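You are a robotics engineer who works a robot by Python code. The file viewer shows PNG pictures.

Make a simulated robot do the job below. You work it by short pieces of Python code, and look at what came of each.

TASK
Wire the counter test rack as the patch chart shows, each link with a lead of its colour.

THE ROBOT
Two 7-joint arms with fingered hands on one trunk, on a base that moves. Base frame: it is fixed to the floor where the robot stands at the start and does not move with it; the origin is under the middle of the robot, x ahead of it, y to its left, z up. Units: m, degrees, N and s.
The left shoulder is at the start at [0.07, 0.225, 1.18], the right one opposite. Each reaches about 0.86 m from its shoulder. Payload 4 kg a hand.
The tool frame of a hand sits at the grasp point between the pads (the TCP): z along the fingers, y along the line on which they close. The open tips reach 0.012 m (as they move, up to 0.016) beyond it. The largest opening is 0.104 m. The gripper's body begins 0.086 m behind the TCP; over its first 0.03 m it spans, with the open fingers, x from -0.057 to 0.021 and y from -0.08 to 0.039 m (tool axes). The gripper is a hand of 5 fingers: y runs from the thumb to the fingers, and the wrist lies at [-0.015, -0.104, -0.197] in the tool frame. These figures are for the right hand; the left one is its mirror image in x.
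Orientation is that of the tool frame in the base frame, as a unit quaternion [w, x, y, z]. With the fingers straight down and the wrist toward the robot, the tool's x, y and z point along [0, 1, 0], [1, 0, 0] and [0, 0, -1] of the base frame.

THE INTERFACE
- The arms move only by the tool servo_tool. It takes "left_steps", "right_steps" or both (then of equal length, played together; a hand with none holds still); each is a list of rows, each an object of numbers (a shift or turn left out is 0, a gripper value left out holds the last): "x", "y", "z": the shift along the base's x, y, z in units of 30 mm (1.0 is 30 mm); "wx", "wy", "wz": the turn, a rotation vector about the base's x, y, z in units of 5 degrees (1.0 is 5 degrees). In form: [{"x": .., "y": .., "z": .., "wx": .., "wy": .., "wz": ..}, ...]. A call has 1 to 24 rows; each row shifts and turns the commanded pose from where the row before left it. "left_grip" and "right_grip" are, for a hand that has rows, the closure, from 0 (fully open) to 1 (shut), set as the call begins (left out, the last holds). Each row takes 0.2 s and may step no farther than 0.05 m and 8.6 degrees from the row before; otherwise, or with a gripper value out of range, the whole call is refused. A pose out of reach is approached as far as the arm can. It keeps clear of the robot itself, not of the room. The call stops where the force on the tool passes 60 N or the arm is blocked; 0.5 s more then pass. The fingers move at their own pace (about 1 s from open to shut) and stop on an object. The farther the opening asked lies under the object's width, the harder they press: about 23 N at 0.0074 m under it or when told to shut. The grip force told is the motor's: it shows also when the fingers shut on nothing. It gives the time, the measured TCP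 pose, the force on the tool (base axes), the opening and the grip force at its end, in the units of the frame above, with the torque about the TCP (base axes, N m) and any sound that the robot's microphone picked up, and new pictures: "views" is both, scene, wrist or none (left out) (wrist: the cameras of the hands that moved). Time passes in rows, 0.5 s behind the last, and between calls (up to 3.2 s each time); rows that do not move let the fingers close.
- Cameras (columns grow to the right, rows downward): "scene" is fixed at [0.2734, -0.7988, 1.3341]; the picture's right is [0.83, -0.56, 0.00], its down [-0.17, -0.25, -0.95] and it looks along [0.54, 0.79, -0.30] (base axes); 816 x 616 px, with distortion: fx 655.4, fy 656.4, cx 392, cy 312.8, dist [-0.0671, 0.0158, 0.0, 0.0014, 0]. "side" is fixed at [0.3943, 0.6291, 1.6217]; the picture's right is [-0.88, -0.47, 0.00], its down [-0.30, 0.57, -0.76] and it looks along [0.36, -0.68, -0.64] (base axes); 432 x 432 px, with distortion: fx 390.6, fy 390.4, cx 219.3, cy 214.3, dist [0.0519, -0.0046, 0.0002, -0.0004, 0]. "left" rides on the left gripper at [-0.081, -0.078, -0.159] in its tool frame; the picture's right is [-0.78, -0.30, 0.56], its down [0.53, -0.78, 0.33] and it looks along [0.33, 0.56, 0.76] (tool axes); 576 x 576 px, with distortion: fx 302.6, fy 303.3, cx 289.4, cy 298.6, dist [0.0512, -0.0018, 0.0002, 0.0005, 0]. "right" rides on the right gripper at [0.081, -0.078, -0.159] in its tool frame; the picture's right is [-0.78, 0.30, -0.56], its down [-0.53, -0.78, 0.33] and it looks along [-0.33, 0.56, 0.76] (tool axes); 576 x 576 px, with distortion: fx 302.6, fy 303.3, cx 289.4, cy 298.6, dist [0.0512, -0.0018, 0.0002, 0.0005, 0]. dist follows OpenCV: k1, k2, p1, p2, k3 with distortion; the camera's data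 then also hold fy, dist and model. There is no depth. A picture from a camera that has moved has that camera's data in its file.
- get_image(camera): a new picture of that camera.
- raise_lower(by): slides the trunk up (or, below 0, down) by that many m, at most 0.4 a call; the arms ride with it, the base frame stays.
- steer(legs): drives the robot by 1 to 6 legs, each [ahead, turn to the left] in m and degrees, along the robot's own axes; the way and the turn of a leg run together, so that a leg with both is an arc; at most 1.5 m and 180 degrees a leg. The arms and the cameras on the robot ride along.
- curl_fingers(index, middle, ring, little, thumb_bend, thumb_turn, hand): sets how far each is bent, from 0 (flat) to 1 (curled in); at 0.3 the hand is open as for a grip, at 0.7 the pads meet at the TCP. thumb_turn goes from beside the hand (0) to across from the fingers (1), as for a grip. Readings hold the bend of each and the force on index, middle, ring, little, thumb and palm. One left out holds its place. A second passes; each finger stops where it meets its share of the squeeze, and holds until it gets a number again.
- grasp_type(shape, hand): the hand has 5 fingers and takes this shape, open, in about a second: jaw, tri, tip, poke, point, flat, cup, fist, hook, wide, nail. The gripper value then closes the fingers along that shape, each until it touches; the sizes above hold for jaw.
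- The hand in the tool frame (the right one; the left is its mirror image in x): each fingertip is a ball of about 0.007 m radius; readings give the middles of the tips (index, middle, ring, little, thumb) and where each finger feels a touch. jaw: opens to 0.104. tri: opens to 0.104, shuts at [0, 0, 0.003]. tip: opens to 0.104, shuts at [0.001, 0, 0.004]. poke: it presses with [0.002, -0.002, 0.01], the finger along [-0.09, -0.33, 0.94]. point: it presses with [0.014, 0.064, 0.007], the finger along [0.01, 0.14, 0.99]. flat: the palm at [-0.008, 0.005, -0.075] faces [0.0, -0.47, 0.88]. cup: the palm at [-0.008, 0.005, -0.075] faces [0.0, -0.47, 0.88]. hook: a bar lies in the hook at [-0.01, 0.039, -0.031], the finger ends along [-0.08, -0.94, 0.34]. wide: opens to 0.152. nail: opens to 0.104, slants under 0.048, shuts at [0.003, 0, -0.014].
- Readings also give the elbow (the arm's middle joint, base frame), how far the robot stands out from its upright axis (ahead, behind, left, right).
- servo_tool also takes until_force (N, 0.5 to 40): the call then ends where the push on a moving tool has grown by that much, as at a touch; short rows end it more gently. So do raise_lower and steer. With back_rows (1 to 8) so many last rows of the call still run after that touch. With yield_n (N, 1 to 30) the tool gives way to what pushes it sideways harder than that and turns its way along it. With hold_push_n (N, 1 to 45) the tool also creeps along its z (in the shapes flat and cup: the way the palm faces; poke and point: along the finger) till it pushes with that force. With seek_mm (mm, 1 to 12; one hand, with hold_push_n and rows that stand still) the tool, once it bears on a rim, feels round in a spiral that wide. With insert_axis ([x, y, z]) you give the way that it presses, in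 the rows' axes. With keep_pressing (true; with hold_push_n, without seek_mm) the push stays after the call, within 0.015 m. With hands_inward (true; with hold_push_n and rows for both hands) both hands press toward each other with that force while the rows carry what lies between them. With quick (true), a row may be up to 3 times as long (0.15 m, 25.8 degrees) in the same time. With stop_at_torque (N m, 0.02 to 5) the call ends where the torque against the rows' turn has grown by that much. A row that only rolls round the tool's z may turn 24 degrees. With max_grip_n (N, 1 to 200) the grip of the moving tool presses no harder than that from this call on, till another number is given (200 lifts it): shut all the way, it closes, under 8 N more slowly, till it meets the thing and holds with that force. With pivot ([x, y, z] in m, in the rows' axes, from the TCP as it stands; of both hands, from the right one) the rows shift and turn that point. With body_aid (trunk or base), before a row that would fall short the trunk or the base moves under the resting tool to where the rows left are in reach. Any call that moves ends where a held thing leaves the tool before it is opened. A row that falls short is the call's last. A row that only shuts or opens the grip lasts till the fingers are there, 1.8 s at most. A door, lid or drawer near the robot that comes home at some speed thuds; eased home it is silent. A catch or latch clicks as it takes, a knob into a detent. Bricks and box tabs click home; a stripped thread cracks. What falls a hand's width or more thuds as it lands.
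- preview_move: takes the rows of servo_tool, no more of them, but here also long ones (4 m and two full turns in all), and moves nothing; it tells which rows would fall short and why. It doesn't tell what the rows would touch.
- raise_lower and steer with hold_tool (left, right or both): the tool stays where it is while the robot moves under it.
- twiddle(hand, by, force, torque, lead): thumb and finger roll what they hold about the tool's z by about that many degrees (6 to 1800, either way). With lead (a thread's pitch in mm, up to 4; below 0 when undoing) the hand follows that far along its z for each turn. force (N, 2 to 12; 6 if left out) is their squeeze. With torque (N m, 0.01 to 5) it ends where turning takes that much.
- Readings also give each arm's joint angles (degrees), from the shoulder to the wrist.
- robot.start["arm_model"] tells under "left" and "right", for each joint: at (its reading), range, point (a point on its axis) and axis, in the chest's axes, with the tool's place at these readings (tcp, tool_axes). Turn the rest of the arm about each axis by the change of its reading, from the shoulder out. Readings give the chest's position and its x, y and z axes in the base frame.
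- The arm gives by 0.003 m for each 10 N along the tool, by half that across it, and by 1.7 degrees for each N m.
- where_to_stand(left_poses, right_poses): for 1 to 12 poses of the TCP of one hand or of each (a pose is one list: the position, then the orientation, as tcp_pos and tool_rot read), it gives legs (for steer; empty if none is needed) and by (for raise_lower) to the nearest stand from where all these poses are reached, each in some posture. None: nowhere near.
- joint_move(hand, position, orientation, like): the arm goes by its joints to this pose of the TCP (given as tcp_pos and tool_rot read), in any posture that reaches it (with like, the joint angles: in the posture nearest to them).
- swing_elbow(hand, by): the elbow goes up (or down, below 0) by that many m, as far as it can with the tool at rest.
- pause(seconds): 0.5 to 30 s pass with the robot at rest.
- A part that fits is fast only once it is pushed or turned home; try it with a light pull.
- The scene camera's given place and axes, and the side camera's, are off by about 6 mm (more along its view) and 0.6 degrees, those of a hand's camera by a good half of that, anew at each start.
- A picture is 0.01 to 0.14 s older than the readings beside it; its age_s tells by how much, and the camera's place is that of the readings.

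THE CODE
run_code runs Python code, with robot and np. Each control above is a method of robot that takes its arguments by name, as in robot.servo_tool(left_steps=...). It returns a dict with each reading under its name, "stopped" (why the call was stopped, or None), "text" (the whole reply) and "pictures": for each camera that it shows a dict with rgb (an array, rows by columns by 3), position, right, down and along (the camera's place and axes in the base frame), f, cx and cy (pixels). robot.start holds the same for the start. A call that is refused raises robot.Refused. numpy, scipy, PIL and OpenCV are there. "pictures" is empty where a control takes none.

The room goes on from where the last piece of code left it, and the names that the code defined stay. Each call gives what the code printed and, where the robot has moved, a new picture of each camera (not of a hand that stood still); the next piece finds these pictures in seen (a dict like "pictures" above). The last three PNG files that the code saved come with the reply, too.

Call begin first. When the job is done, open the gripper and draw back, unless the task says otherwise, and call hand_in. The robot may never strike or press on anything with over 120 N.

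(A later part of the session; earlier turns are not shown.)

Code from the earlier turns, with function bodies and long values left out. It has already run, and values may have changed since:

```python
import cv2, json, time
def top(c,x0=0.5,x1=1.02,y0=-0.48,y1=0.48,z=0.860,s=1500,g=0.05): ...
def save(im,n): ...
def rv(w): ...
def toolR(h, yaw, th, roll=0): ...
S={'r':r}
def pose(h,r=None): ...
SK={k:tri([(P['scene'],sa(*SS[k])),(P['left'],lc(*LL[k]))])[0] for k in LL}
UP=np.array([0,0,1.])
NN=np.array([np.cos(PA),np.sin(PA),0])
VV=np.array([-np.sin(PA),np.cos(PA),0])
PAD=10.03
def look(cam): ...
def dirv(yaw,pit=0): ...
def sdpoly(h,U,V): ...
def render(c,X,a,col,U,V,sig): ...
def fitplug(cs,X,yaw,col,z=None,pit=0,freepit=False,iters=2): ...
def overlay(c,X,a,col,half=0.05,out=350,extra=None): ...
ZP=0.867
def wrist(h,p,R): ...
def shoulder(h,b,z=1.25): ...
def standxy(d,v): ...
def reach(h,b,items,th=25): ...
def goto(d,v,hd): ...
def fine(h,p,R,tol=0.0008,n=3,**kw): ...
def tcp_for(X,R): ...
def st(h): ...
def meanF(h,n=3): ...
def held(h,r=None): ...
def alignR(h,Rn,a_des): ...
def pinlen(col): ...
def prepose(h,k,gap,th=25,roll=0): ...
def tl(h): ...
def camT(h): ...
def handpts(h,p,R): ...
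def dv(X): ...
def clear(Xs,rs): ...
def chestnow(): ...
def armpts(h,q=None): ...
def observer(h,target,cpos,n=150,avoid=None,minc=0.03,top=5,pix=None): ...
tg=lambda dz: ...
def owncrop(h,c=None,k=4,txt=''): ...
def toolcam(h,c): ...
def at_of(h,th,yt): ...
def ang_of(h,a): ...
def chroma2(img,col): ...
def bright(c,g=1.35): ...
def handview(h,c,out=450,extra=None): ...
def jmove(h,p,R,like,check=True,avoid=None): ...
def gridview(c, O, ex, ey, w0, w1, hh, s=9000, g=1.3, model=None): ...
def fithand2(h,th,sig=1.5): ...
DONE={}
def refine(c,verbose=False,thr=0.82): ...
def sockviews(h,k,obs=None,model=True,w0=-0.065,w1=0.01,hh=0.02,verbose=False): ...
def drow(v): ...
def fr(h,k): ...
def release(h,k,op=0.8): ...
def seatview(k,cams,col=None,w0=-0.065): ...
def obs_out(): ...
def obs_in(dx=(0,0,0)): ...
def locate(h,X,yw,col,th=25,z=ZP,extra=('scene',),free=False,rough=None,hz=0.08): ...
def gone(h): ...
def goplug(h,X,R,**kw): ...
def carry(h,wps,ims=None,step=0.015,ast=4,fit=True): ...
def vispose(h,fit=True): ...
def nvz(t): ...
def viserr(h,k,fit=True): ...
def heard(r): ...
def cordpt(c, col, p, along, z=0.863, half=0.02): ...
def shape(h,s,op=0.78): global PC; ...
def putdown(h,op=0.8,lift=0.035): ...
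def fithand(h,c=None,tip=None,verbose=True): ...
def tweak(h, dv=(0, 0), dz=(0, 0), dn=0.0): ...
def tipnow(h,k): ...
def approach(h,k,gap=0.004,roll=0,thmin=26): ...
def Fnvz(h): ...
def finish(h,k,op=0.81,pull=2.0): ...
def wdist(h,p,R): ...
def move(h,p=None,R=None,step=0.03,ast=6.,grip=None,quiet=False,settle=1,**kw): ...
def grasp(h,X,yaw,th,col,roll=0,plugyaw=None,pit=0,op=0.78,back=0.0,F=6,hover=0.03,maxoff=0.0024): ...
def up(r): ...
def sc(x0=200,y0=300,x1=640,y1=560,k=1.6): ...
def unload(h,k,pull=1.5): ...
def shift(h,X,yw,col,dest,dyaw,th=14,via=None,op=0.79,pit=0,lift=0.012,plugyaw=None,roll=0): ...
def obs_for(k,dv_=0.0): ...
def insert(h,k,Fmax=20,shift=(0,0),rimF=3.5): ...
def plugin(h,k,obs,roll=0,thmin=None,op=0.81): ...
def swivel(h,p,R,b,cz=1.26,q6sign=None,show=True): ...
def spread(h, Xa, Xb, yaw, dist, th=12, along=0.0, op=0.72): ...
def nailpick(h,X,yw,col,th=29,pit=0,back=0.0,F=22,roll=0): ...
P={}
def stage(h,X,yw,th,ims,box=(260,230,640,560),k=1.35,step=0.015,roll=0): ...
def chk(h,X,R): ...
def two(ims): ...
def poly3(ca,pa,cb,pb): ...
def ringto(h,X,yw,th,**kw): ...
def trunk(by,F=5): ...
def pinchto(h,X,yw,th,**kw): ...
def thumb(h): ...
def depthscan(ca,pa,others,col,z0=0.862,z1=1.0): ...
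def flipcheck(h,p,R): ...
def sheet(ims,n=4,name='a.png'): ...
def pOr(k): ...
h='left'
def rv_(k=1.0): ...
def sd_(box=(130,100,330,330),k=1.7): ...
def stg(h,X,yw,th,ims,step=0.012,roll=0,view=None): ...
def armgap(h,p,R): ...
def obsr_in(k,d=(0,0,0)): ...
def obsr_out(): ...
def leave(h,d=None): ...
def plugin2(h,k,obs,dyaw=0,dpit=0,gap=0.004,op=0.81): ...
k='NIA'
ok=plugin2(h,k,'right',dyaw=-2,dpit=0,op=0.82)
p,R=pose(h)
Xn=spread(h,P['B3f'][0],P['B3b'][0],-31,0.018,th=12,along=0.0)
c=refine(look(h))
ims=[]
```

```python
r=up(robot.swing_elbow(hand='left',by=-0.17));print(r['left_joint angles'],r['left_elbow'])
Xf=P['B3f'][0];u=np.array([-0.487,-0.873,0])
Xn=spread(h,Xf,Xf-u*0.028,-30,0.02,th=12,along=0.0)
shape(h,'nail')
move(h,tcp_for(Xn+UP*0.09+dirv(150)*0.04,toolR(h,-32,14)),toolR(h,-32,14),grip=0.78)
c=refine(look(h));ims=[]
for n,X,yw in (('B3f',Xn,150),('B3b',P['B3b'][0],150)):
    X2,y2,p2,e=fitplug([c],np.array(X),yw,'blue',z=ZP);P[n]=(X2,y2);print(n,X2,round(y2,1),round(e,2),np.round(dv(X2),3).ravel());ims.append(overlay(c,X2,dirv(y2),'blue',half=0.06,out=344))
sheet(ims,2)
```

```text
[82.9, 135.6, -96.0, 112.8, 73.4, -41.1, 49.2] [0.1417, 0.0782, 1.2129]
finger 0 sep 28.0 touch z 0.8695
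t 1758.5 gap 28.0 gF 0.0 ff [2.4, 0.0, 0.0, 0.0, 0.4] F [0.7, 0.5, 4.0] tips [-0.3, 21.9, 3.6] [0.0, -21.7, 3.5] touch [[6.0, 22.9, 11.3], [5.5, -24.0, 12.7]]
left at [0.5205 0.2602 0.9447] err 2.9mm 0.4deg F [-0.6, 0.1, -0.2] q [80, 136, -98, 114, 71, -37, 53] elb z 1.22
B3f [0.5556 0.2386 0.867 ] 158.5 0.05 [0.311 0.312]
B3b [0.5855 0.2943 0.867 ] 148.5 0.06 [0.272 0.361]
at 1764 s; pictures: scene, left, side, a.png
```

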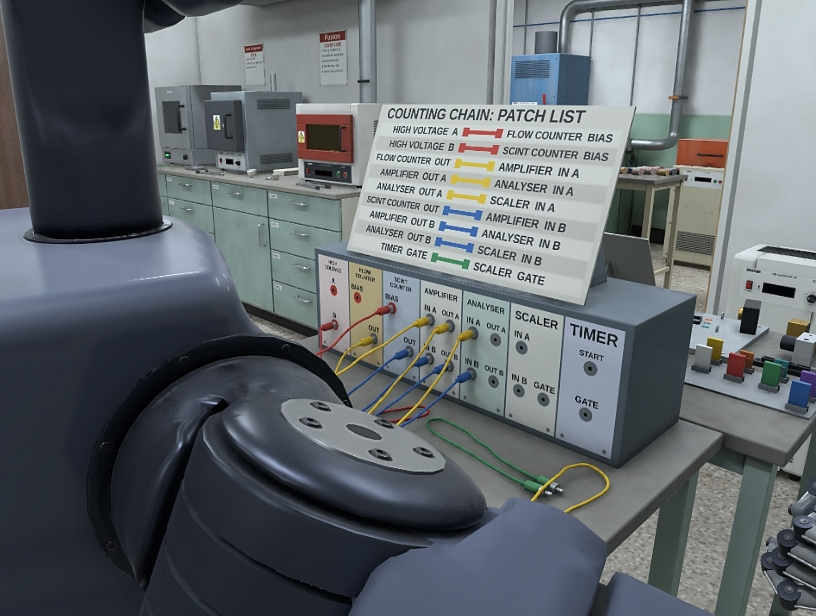

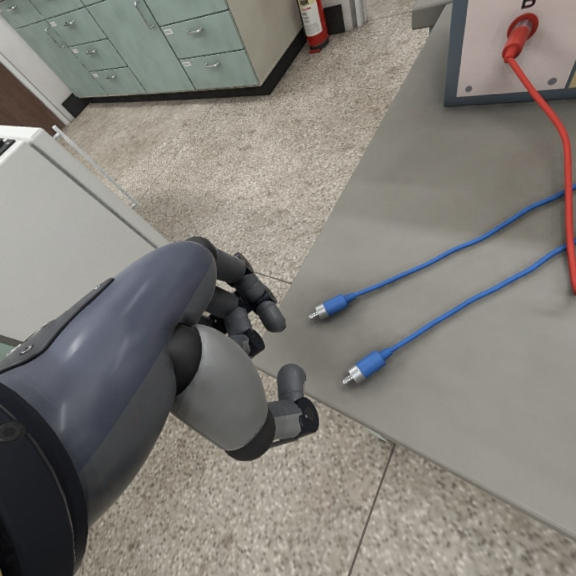

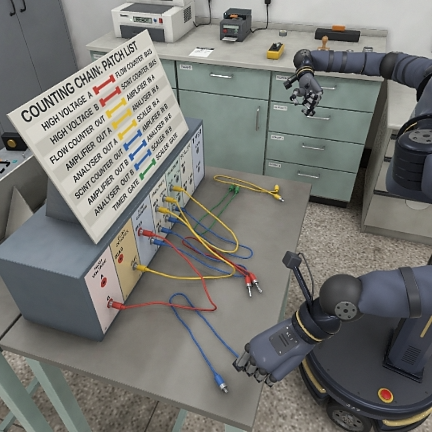

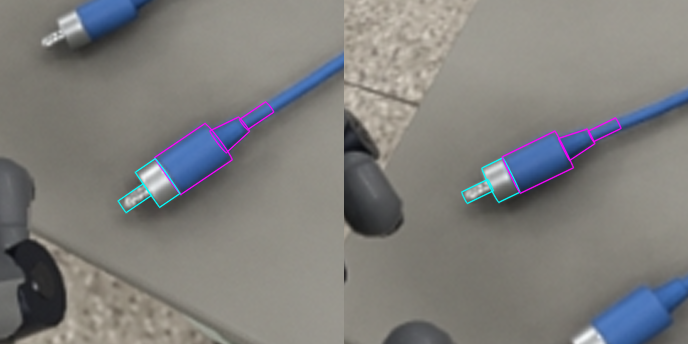

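```python
X2,y2=P['B3f']
ok=nailpick(h,X2+dirv(y2)*0.002,y2-180,'blue',th=15);ims=[]
V=lambda:sd_((80,170,300,420),1.5)
if ok:
    for X,yw,th in (([0.59,0.235,0.96],-25,16),([0.66,0.22,1.04],-35,18),([0.73,0.20,1.09],-45,22),([0.75,0.20,1.13],-50,26)):
        ok=stg(h,X,yw,th,ims,view=V)
        if not ok: break
    sheet(ims,2)
```

```text
pinch-aim mm [ 1.1 -1.2  2.2]
t 1770.4 gap 23.3 gF 0.1 ff [0.4, 0.2, 0.1, 0.1, 0.0] F [-0.06, 0.83, 5.76] tips [-2.3, 19.1, -14.0] [-2.5, -18.7, -15.1] touch [[2.7, 13.8, -8.0], '--']
t 1771.7 gap 10.0 gF 5.6 ff [5.4, 0.0, 0.1, 0.1, 5.3] F [-0.19, -0.06, 0.85] tips [-3.4, 10.9, -15.0] [-2.8, -13.9, -16.0] touch [[-3.1, 5.0, -14.1], [-2.0, -7.4, -14.5]]
th 15.1 off 1.7
   at [0.553 0.24  0.881] F [-0.5  0.1  0.2] gF 5.7 gap 0.0092 q [92, 128, -116, 115, 40, -43, 86]
t 1773.6 gap 7.0 gF 22.7 ff [19.2, 0.0, 0.0, 0.0, 18.7] F [0.04, 0.08, 0.03] tips [-3.5, 9.2, -14.1] [-2.2, -13.2, -16.6] touch [[-4.3, 5.2, -14.1], [-2.0, -7.7, -14.4]]
clr 0.073 wd 0.37   at [0.591 0.235 0.96 ] F [-0.5 -0.4 -0.7] gF 22.3 gap 0.0066 q [87, 126, -99, 118, 54, -49, 78]
clr 0.153 wd 0.39   at [0.66  0.219 1.04 ] F [-0.5  0.4  0.1] gF 22.0 gap 0.0064 q [89, 117, -86, 112, 70, -57, 63]
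clr 0.116 wd 0.43   at [0.728 0.201 1.09 ] F [0.4 0.8 0.4] gF 21.4 gap 0.0064 q [90, 106, -79, 102, 80, -60, 52]
clr 0.108 wd 0.46   at [0.752 0.199 1.128] F [ 0.4 -0.1  0.4] gF 22.0 gap 0.0064 q [92, 101, -75, 95, 88, -63, 43]
at 1785 s; pictures: scene, left, side, a.png
```

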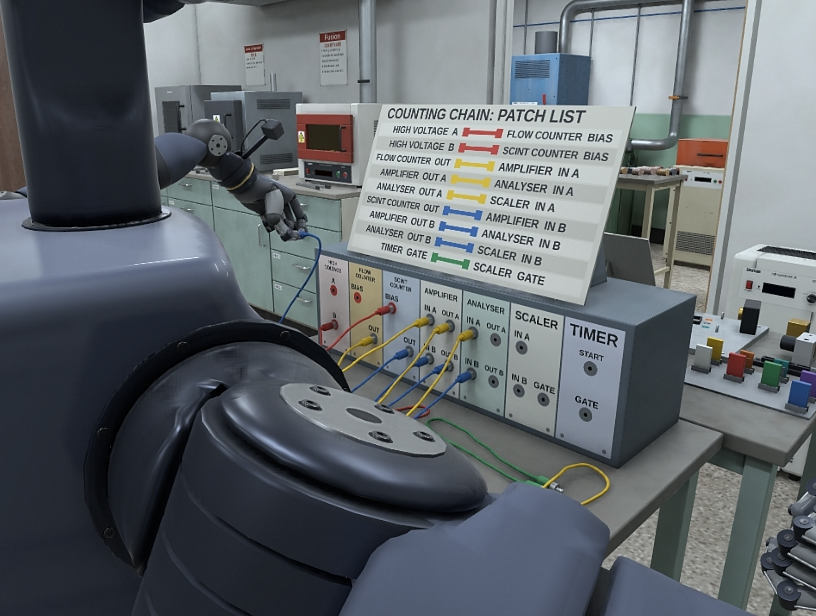

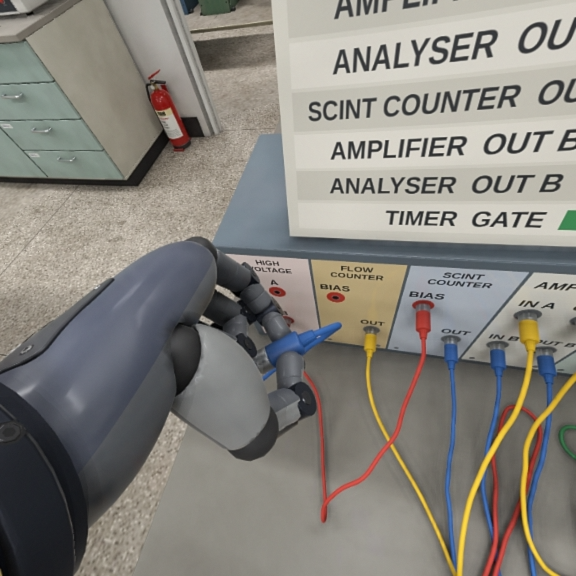

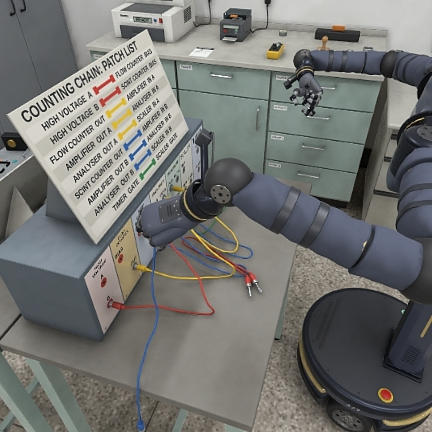

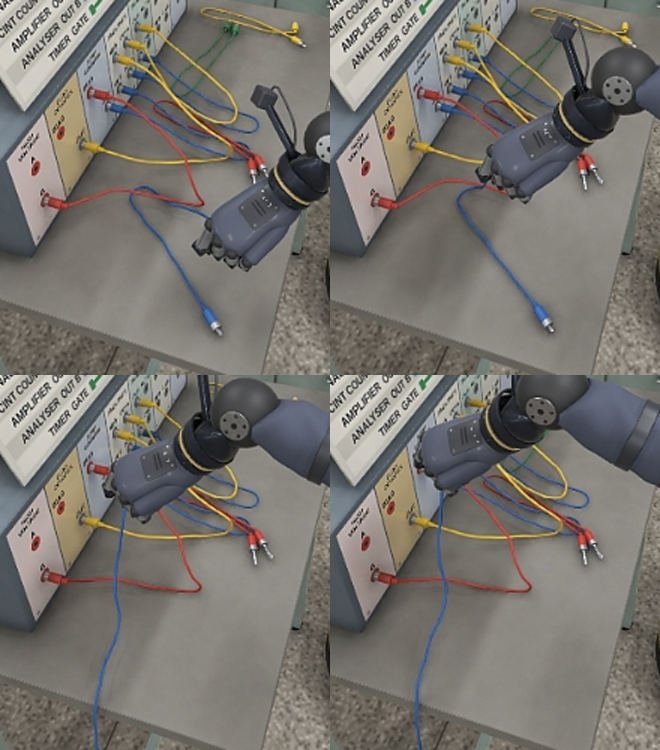

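```python
ims=[];V=lambda:sd_((60,130,280,432),1.15)
stg(h,[0.73,0.29,1.16],-45,28,ims,view=V)
for i in range(4):
    r=trunk(0.055,3);print(np.round(held(h)[0],3),r['left_force'],gone(h));ims.append(V())
    if r['stopped'] or gone(h): break
sheet(ims,3)
```

```text
clr 0.128 wd 0.53   at [0.73  0.29  1.162] F [-0.2 -0.1 -0.6] gF 21.9 gap 0.0064 q [94, 99, -69, 76, 91, -70, 31]
[0.73  0.289 1.216] [-0.2, 0.0, -0.9] None
[0.728 0.291 1.271] [-0.2, 0.5, -0.5] None
[0.73  0.29  1.326] [-0.6, -0.2, 0.2] None
[0.729 0.29  1.381] [-0.1, -0.5, 0.2] None
at 1809 s; pictures: scene, right, left, side, a.png
```

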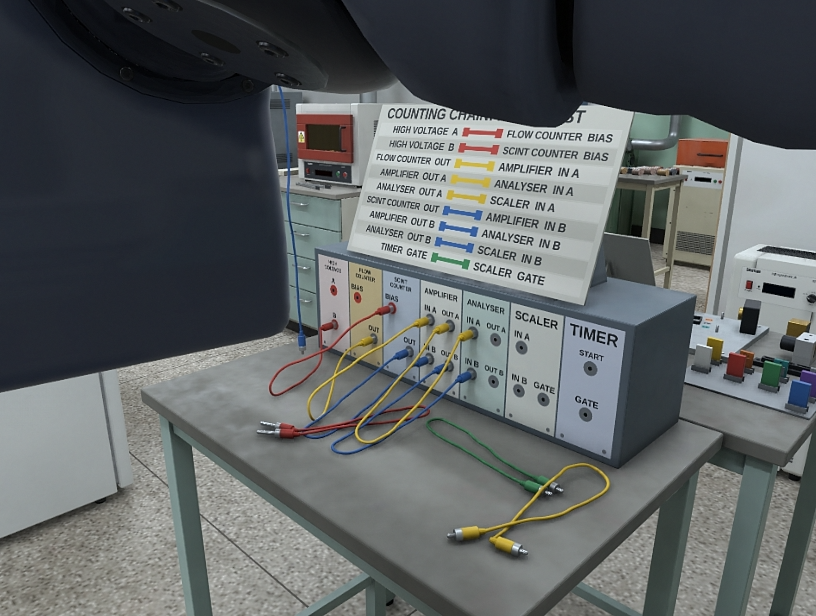

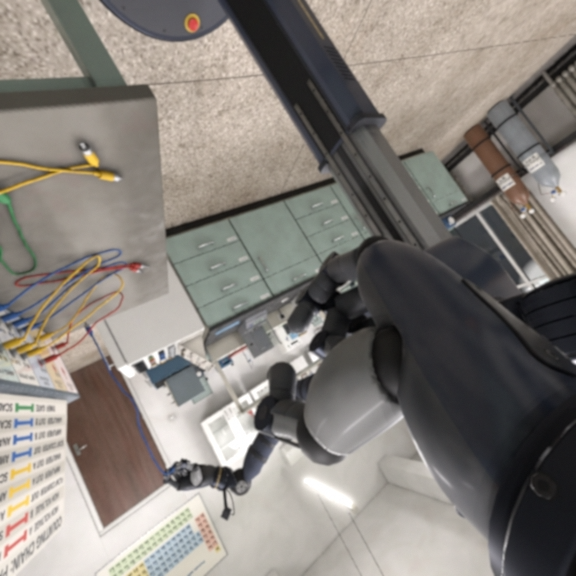

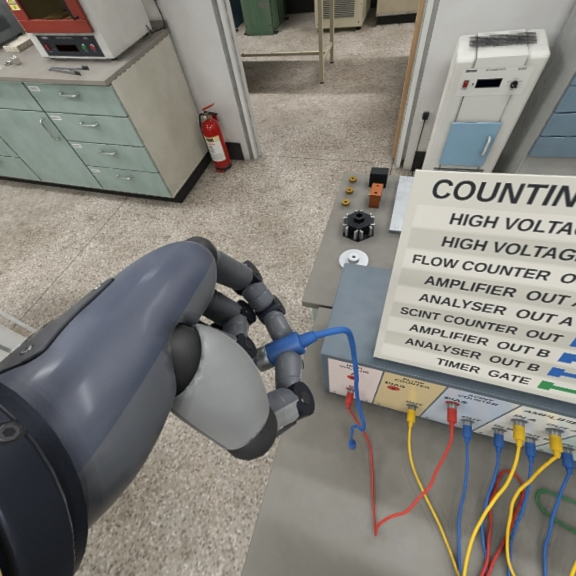

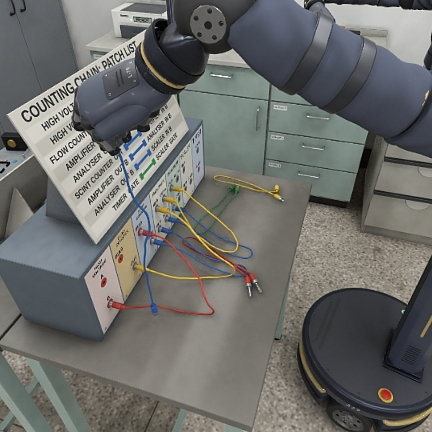

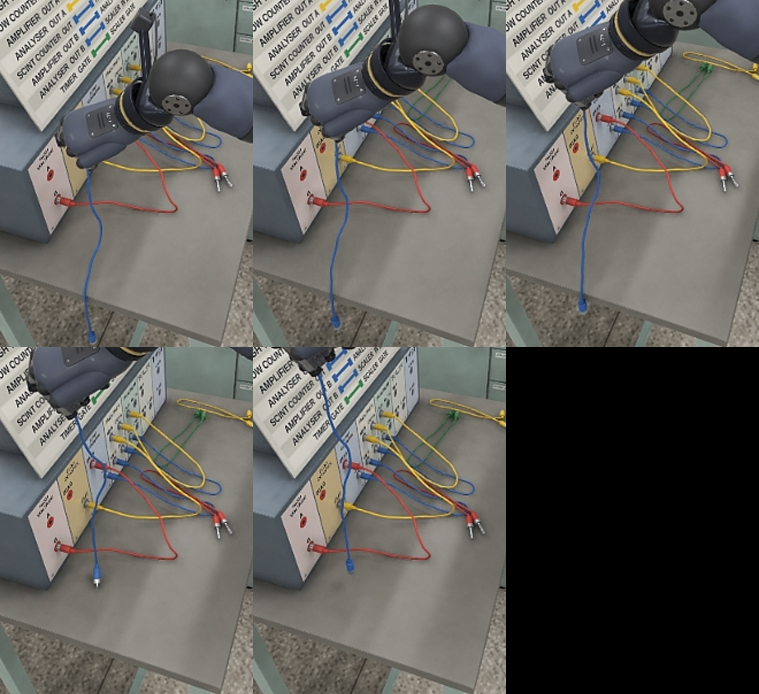

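```python
ims=[];V=lambda:sc(280,130,620,600,0.75)
for X,yw,th in (([0.70,0.27,1.50],-55,45),([0.68,0.05,1.50],-85,48),([0.70,-0.15,1.48],-105,48)):
    ok=stg(h,X,yw,th,[],view=V,step=0.01)
    if not ok: break
up(robot.pause(seconds=6))
if ok:
  for X,yw,th in (([0.71,-0.16,1.40],-105,42),([0.71,-0.16,1.35],-105,38),([0.71,-0.15,1.31],-105,36)):
    ok=stg(h,X,yw,th,ims,view=lambda:np.vstack([V(),cv2.resize(sd_((150,20,330,290),1),(255,380))]),step=0.008)
    if not ok: break
  sheet(ims,4)
```

```text
clr 0.28 wd 0.57   at [0.701 0.27  1.5  ] F [-0.2  0.   0. ] gF 22.0 gap 0.006 q [104, 92, -55, 63, 100, -88, 25]
clr 0.32 wd 0.46   at [0.679 0.049 1.499] F [-0.6  0.3 -0.9] gF 22.0 gap 0.0064 q [100, 99, -60, 96, 127, -82, 31]
clr 0.311 wd 0.39   at [ 0.7   -0.149  1.48 ] F [ 0.2  0.5 -0.7] gF 22.1 gap 0.0062 q [95, 84, -60, 114, 129, -68, 39]
clr 0.282 wd 0.35   at [ 0.71  -0.163  1.4  ] F [ 0.8  0.9 -0.9] gF 21.9 gap 0.0062 q [87, 87, -64, 121, 120, -59, 35]
clr 0.276 wd 0.33   at [ 0.71  -0.159  1.353] F [ 0.3  0.1 -0.5] gF 21.6 gap 0.0062 q [82, 89, -67, 125, 115, -54, 32]
clr 0.264 wd 0.33   at [ 0.71  -0.15   1.309] F [ 0.6 -0.1 -1. ] gF 21.6 gap 0.0062 q [78, 91, -70, 126, 111, -48, 28]
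at 1840 s; pictures: scene, left, side, a.png
```

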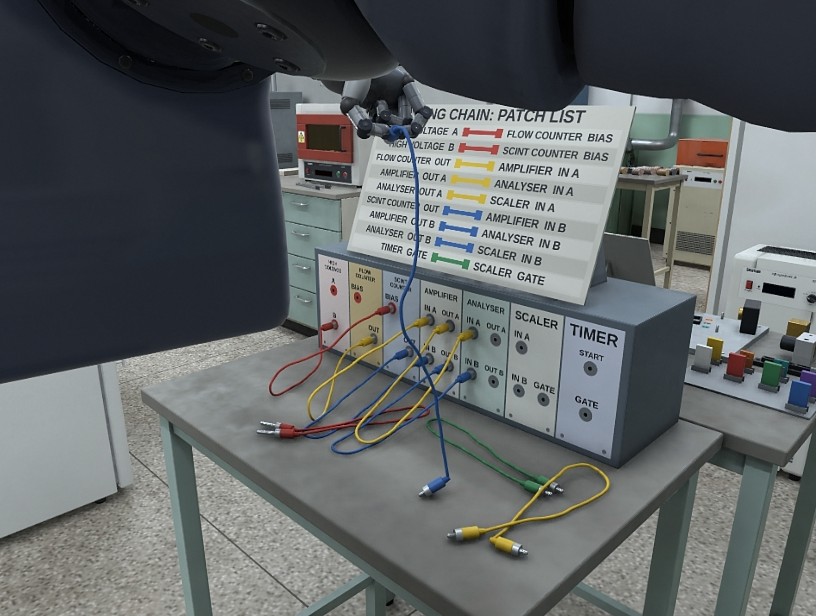

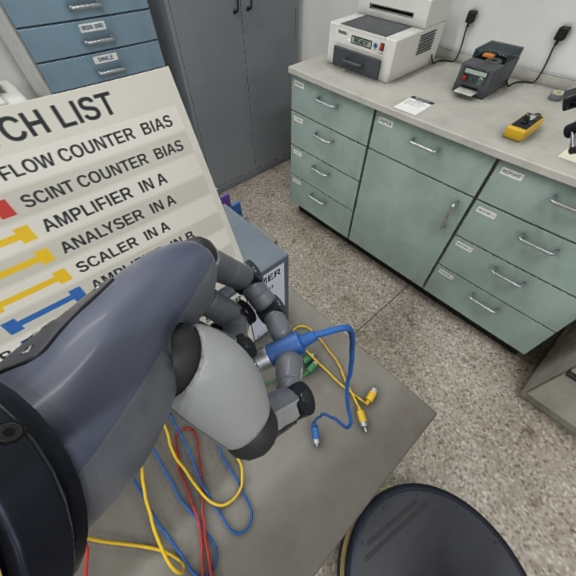

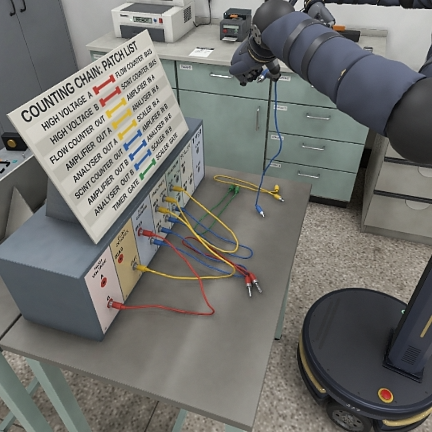

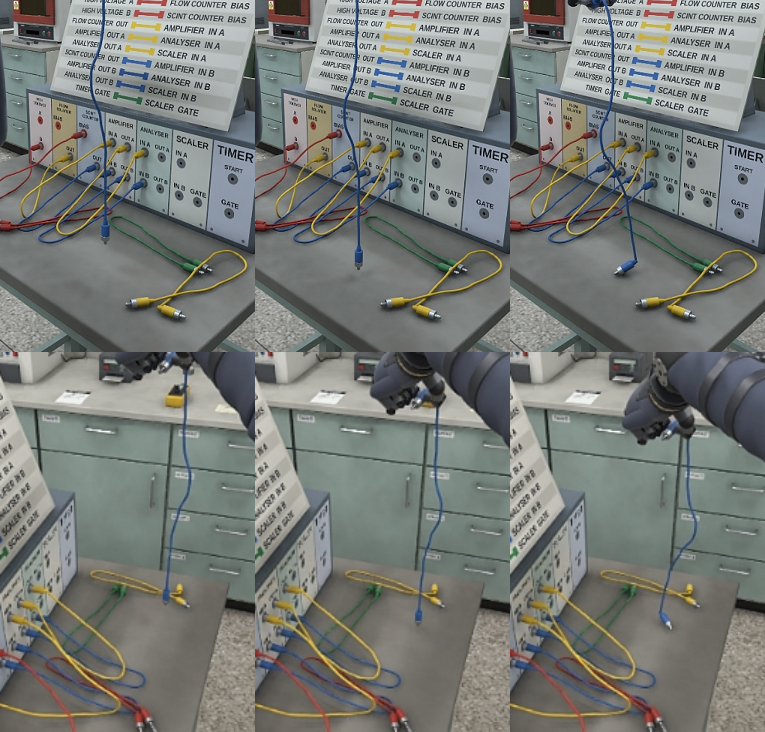

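```python
ims=[];V2=lambda:np.vstack([V(),cv2.resize(sd_((150,20,330,290),1),(255,380))])
for X,yw,th in (([0.71,-0.17,1.37],-120,36),([0.715,-0.18,1.37],-175,34),([0.715,-0.18,1.335],-178,32),([0.71,-0.15,1.28],-178,30)):
    ok=stg(h,X,yw,th,ims,view=V2,step=0.008)
    if not ok: break
    if len(ims)==2: up(robot.pause(seconds=4))
sheet(ims,4)
```

```text
clr 0.265 wd 0.37   at [ 0.708 -0.17   1.37 ] F [-0.1 -0.8 -0.8] gF 21.9 gap 0.0062 q [83, 81, -63, 117, 123, -65, 18]
clr 0.218 wd 0.48   at [ 0.716 -0.181  1.369] F [ 0.6 -0.2 -0.3] gF 21.7 gap 0.0062 q [85, 54, -66, 89, 137, -101, -24]
clr 0.201 wd 0.48   at [ 0.715 -0.18   1.335] F [ 0.   0.6 -0.1] gF 22.0 gap 0.0062 q [82, 54, -66, 91, 133, -100, -30]
clr 0.185 wd 0.47   at [ 0.709 -0.147  1.28 ] F [-0.3  0.4  0. ] gF 22.1 gap 0.0064 q [75, 60, -66, 93, 130, -98, -38]
at 1858 s; pictures: scene, left, side, a.png
```

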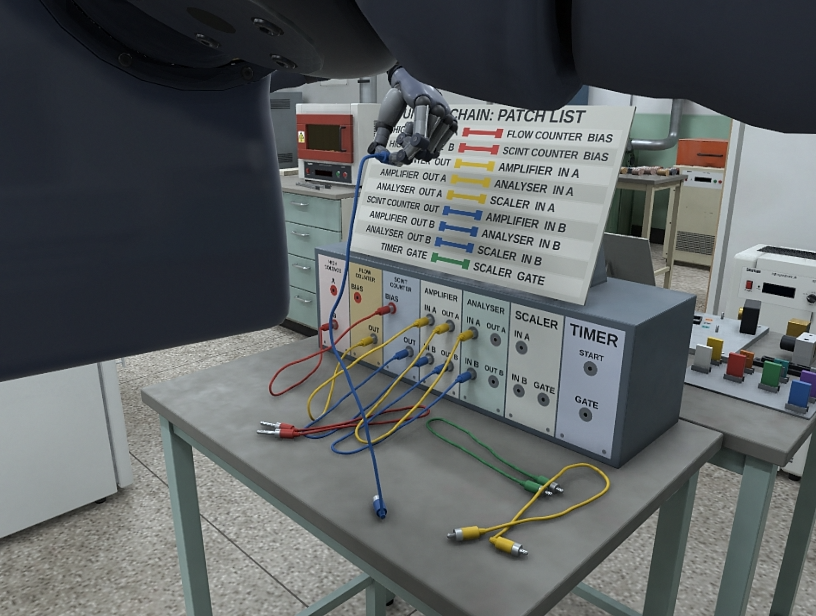

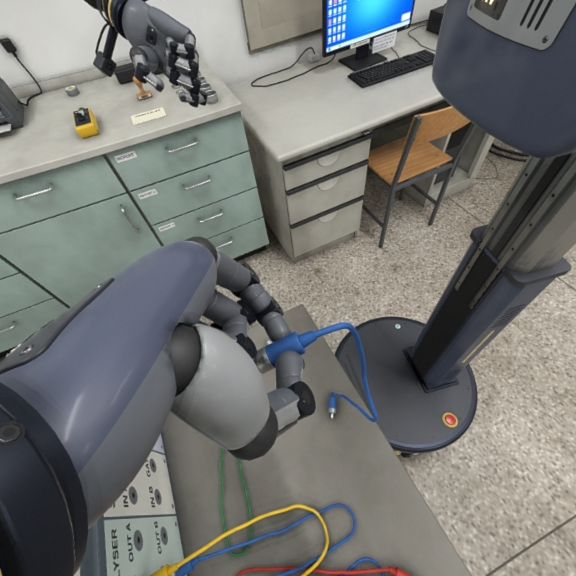

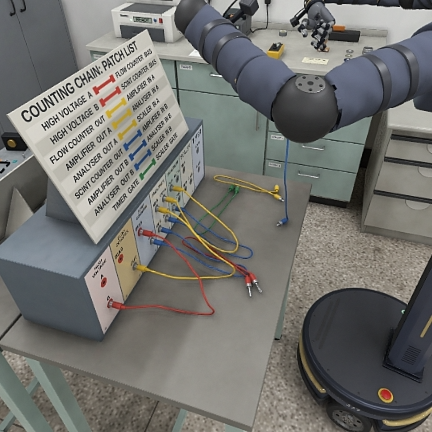

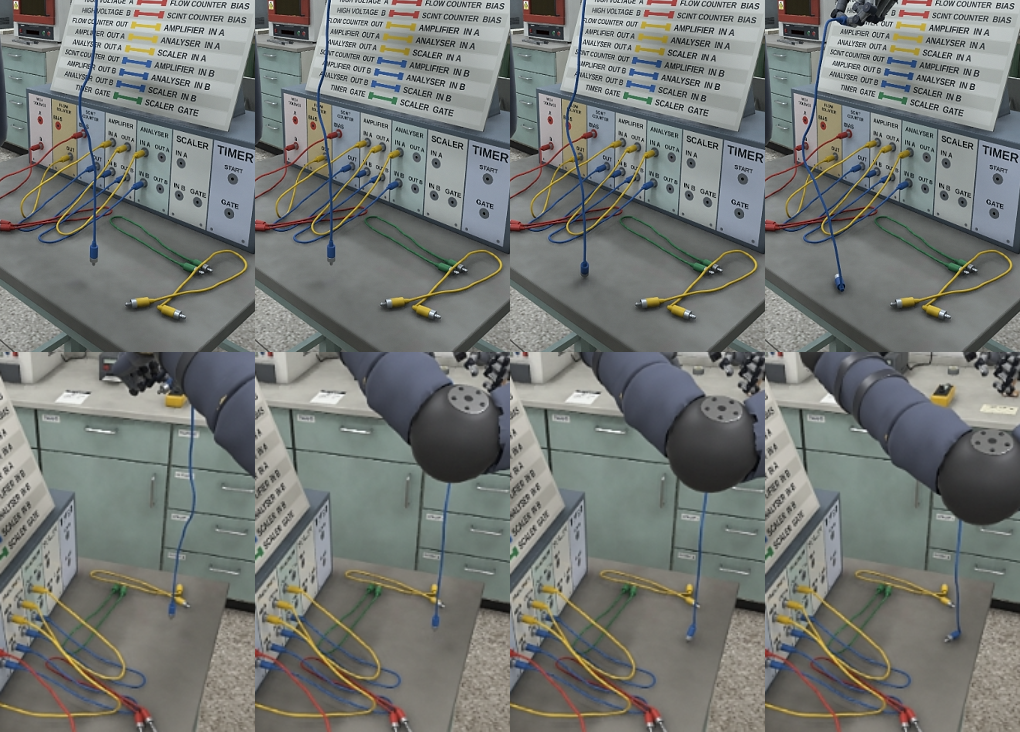

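```python
ims=[];V2=lambda:np.vstack([sc(280,230,620,600,0.75),cv2.resize(sd_((150,100,330,300),1),(255,283))])
for X,yw,th in (([0.745,-0.11,1.24],-178,27),([0.755,-0.07,1.18],-178,24),([0.76,-0.06,1.12],-178,20),([0.76,-0.10,1.05],-180,18)):
    ok=stg(h,X,yw,th,ims,view=V2,step=0.008)
    if not ok: break
sheet(ims,4)
```

```text
clr 0.144 wd 0.51   at [ 0.745 -0.112  1.242] F [-0.6 -0.2 -0.2] gF 21.4 gap 0.0064 q [72, 58, -66, 83, 124, -100, -49]
clr 0.126 wd 0.53   at [ 0.757 -0.07   1.179] F [-0.7  1.  -0.3] gF 22.4 gap 0.0064 q [68, 59, -68, 76, 122, -97, -62]
clr 0.111 wd 0.54   at [ 0.758 -0.06   1.121] F [-0.2 -0.8  0.1] gF 22.2 gap 0.0064 q [62, 59, -68, 75, 118, -90, -70]
clr 0.096 wd 0.54   at [ 0.761 -0.101  1.047] F [ 0.2 -0.3 -0.2] gF 10.5 gap 0.006 q [56, 53, -71, 72, 115, -82, -74]
at 1869 s; pictures: scene, left, side, a.png
```

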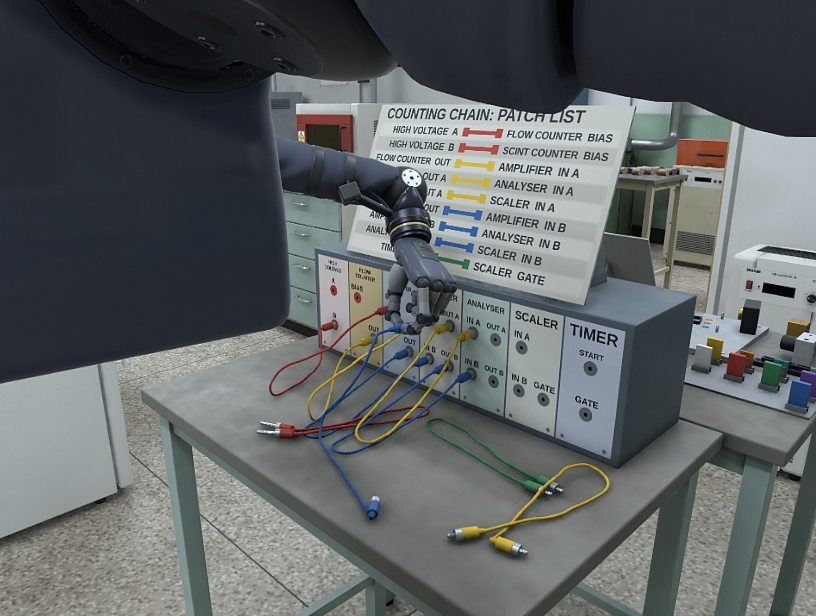

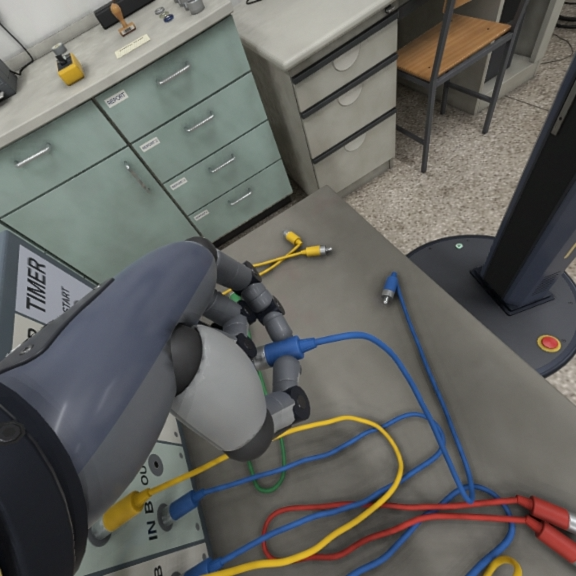

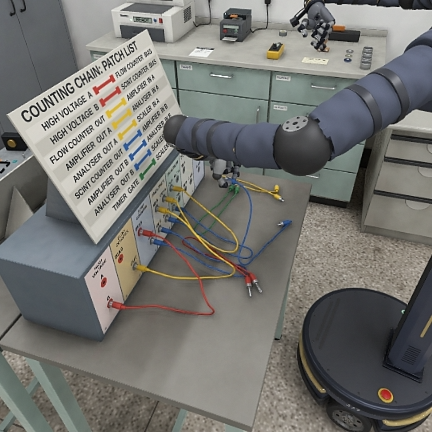

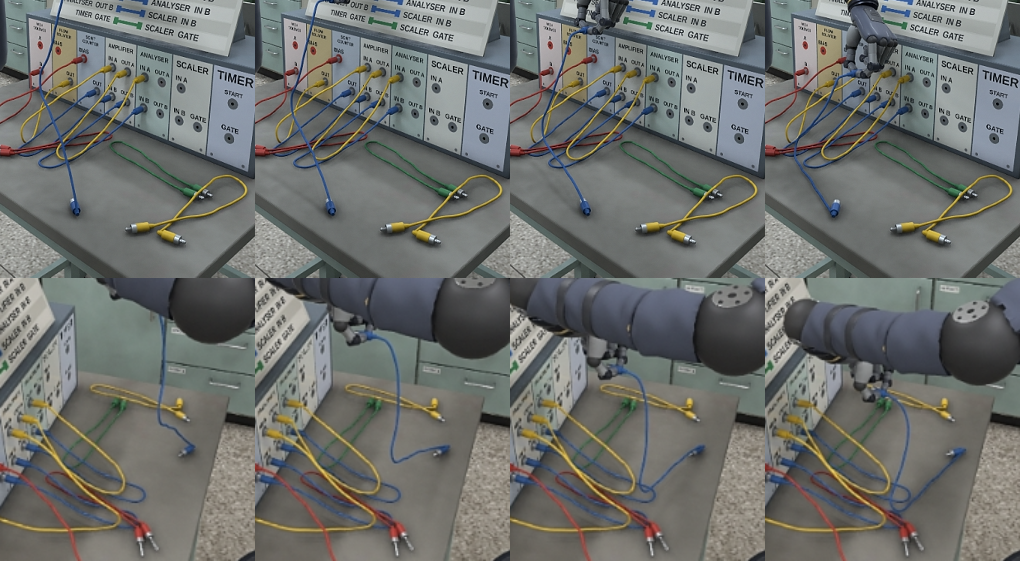

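```python
ims=[]
stg(h,[0.765,-0.17,1.04],-182,16,ims,view=V2,step=0.008)
trunk(-0.09,4);print(held(h)[0],S['r']['chest position'])
stg(h,[0.765,-0.195,0.92],-180,15,ims,view=V2,step=0.008)
stg(h,[0.765,-0.2,0.886],-178,15,ims,view=V2,step=0.008)
print(putdown(h,op=0.79,lift=0.05))
move(h,[0.75,-0.2,1.0],toolR(h,-130,15));move(h,[0.74,-0.2,1.0],toolR(h,-75,12))
c=refine(look(h));save(top(c,0.56,0.92,-0.4,0.05,z=0.865,s=2000),'b.png');print(S['r']['left_joint angles'])
```

```text
clr 0.102 wd 0.52   at [ 0.765 -0.169  1.041] F [0.8 0.2 0.1] gF 9.7 gap 0.0066 q [58, 49, -74, 78, 112, -76, -68]
[ 0.7644 -0.1675  0.9526] [0.2872, -0.397, 1.322]
clr 0.033 wd 0.53   at [ 0.766 -0.196  0.92 ] F [-0.6 -0.6  0.3] gF 9.7 gap 0.0067 q [55, 45, -74, 76, 109, -70, -66]
clr -0.001 wd 0.54 too near
(array([ 0.7669, -0.1963,  0.8705]), np.float64(-179.91668024308964))
left at [ 0.7494 -0.2004  0.9984] err 1.8mm 0.3deg F [-0.4, -0.8, -0.9] q [56, 68, -75, 113, 84, -42, 6] elb z 1.24
left at [ 0.7398 -0.1996  1.0016] err 1.7mm 0.3deg F [0.5, 0.3, 0.4] q [46, 62, -70, 132, 26, -75, 93] elb z 1.21
[46.4, 61.6, -70.3, 132.5, 26.0, -75.4, 92.6]
at 1893 s; pictures: scene, right, left, side, b.png
```

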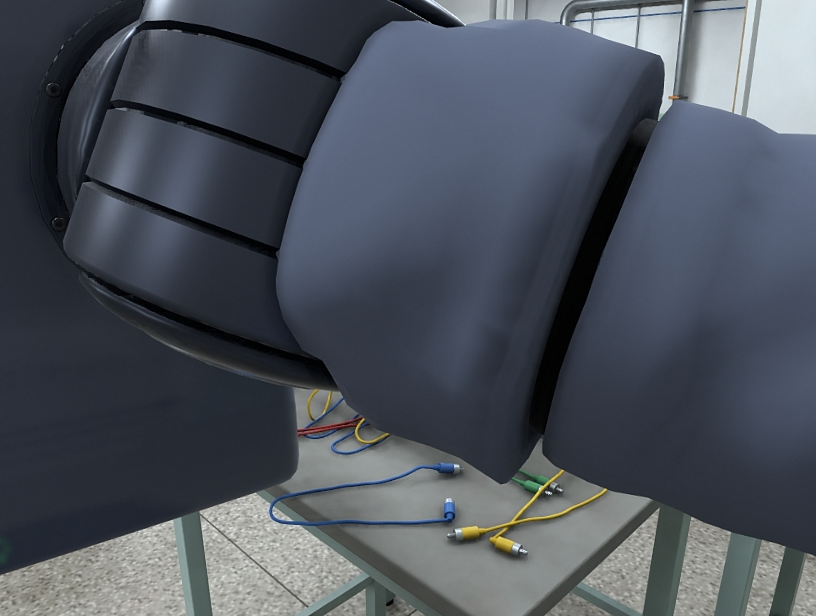

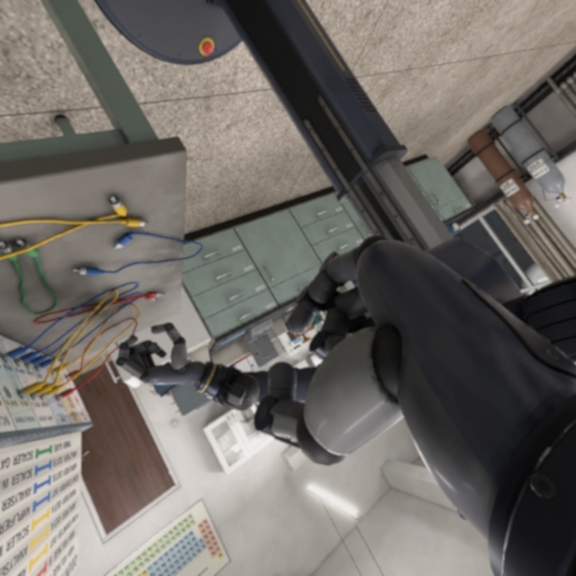

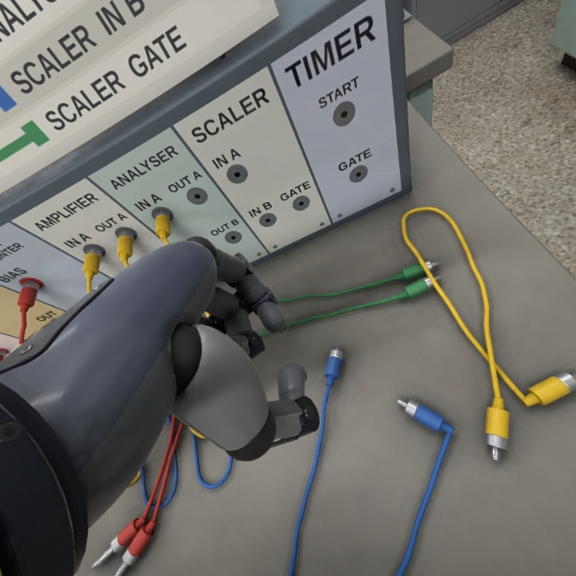

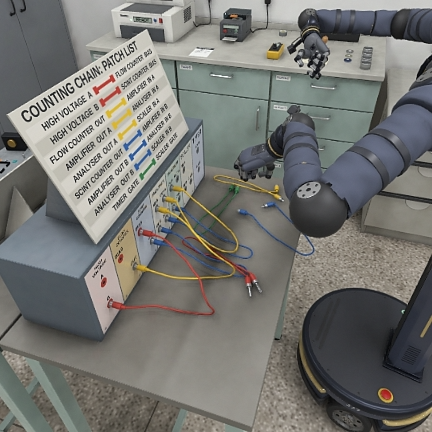

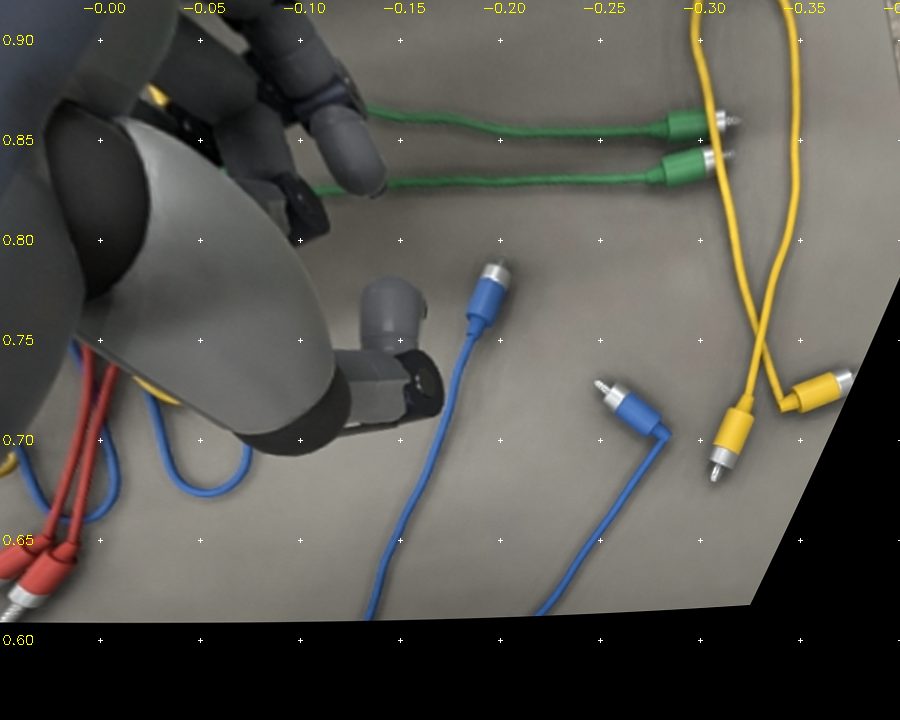

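```python
X2,y2,p2,ims=locate(h,[0.77,-0.193,ZP],-20,'blue',th=22,extra=(),rough=-30,hz=0.08);sheet(ims,1,'c.png')
ok=nailpick(h,X2,y2,'blue',th=28);k='NOB';ims=[]
if ok:
    for X,yw,th in (([0.785,-0.18,0.92],-15,28),(SK[k]-NN*0.08+UP*0.008-VV*0.015,3,28),(SK[k]-NN*0.06,PAD,28)):
        ok=stg(h,X,yw,th,ims)
        if not ok: break
if ok and obsr_in(k): sheet(sockviews(h,k,'right',w0=-0.09),1)
```

```text
plug [ 0.7684 -0.1933  0.867 ] yaw -21.4 pit -0.0 rms 0.06 d 0.177 v -0.151
pinch-aim mm [ 0.1 -0.5  1. ]
t 1903.2 gap 23.2 gF 0.0 ff [1.0, 0.0, 0.0, 0.1, 4.7] F [-1.4, 0.61, 6.52] tips [-3.8, 18.6, -13.6] [-2.2, -19.7, -16.0] touch [[2.6, 20.7, -8.7], [2.0, -21.1, -8.3]]
t 1904.5 gap 10.3 gF 5.6 ff [8.5, 0.0, 0.1, 0.0, 8.3] F [-0.78, 0.04, 5.65] tips [-3.4, 11.0, -14.0] [-3.1, -13.6, -15.7] touch [[-2.8, 8.0, -11.2], [-1.6, -10.1, -13.6]]
th 28.1 off 0.2
   at [ 0.769 -0.191  0.882] F [-0.8  0.4 -0.3] gF 3.1 gap 0.0088 q [29, 40, -71, 109, -4, -93, 145]
t 1906.8 gap 8.0 gF 9.8 ff [8.6, 0.0, 0.0, 0.0, 8.4] F [0.08, 0.02, -0.33] tips [-3.3, 10.2, -14.2] [-3.6, -13.1, -15.5] touch [[-4.0, 6.2, -12.8], [-2.3, -7.9, -13.9]]
clr 0.033 wd 0.40   at [ 0.783 -0.181  0.919] F [-0.3 -0.2 -0.8] gF 9.9 gap 0.008 q [32, 39, -67, 112, 0, -102, 145]
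clr 0.046 wd 0.47   at [ 0.857 -0.134  0.934] F [ 0.  -0.1  0.2] gF 10.3 gap 0.008 q [38, 32, -59, 94, 5, -105, 146]
clr 0.038 wd 0.50   at [ 0.873 -0.116  0.927] F [ 0.6  0.9 -0.2] gF 9.6 gap 0.008 q [40, 29, -57, 86, 5, -105, 148]
(True, 0.089, 0.062, [56, 14, -76, 53, 128, -75, 142])
model tip n,v,z mm [-30.5  -1.2   2.5] yaw -0.2 pitch -0.1
at 1918 s; pictures: scene, right, left, side, c.png, a.png
```

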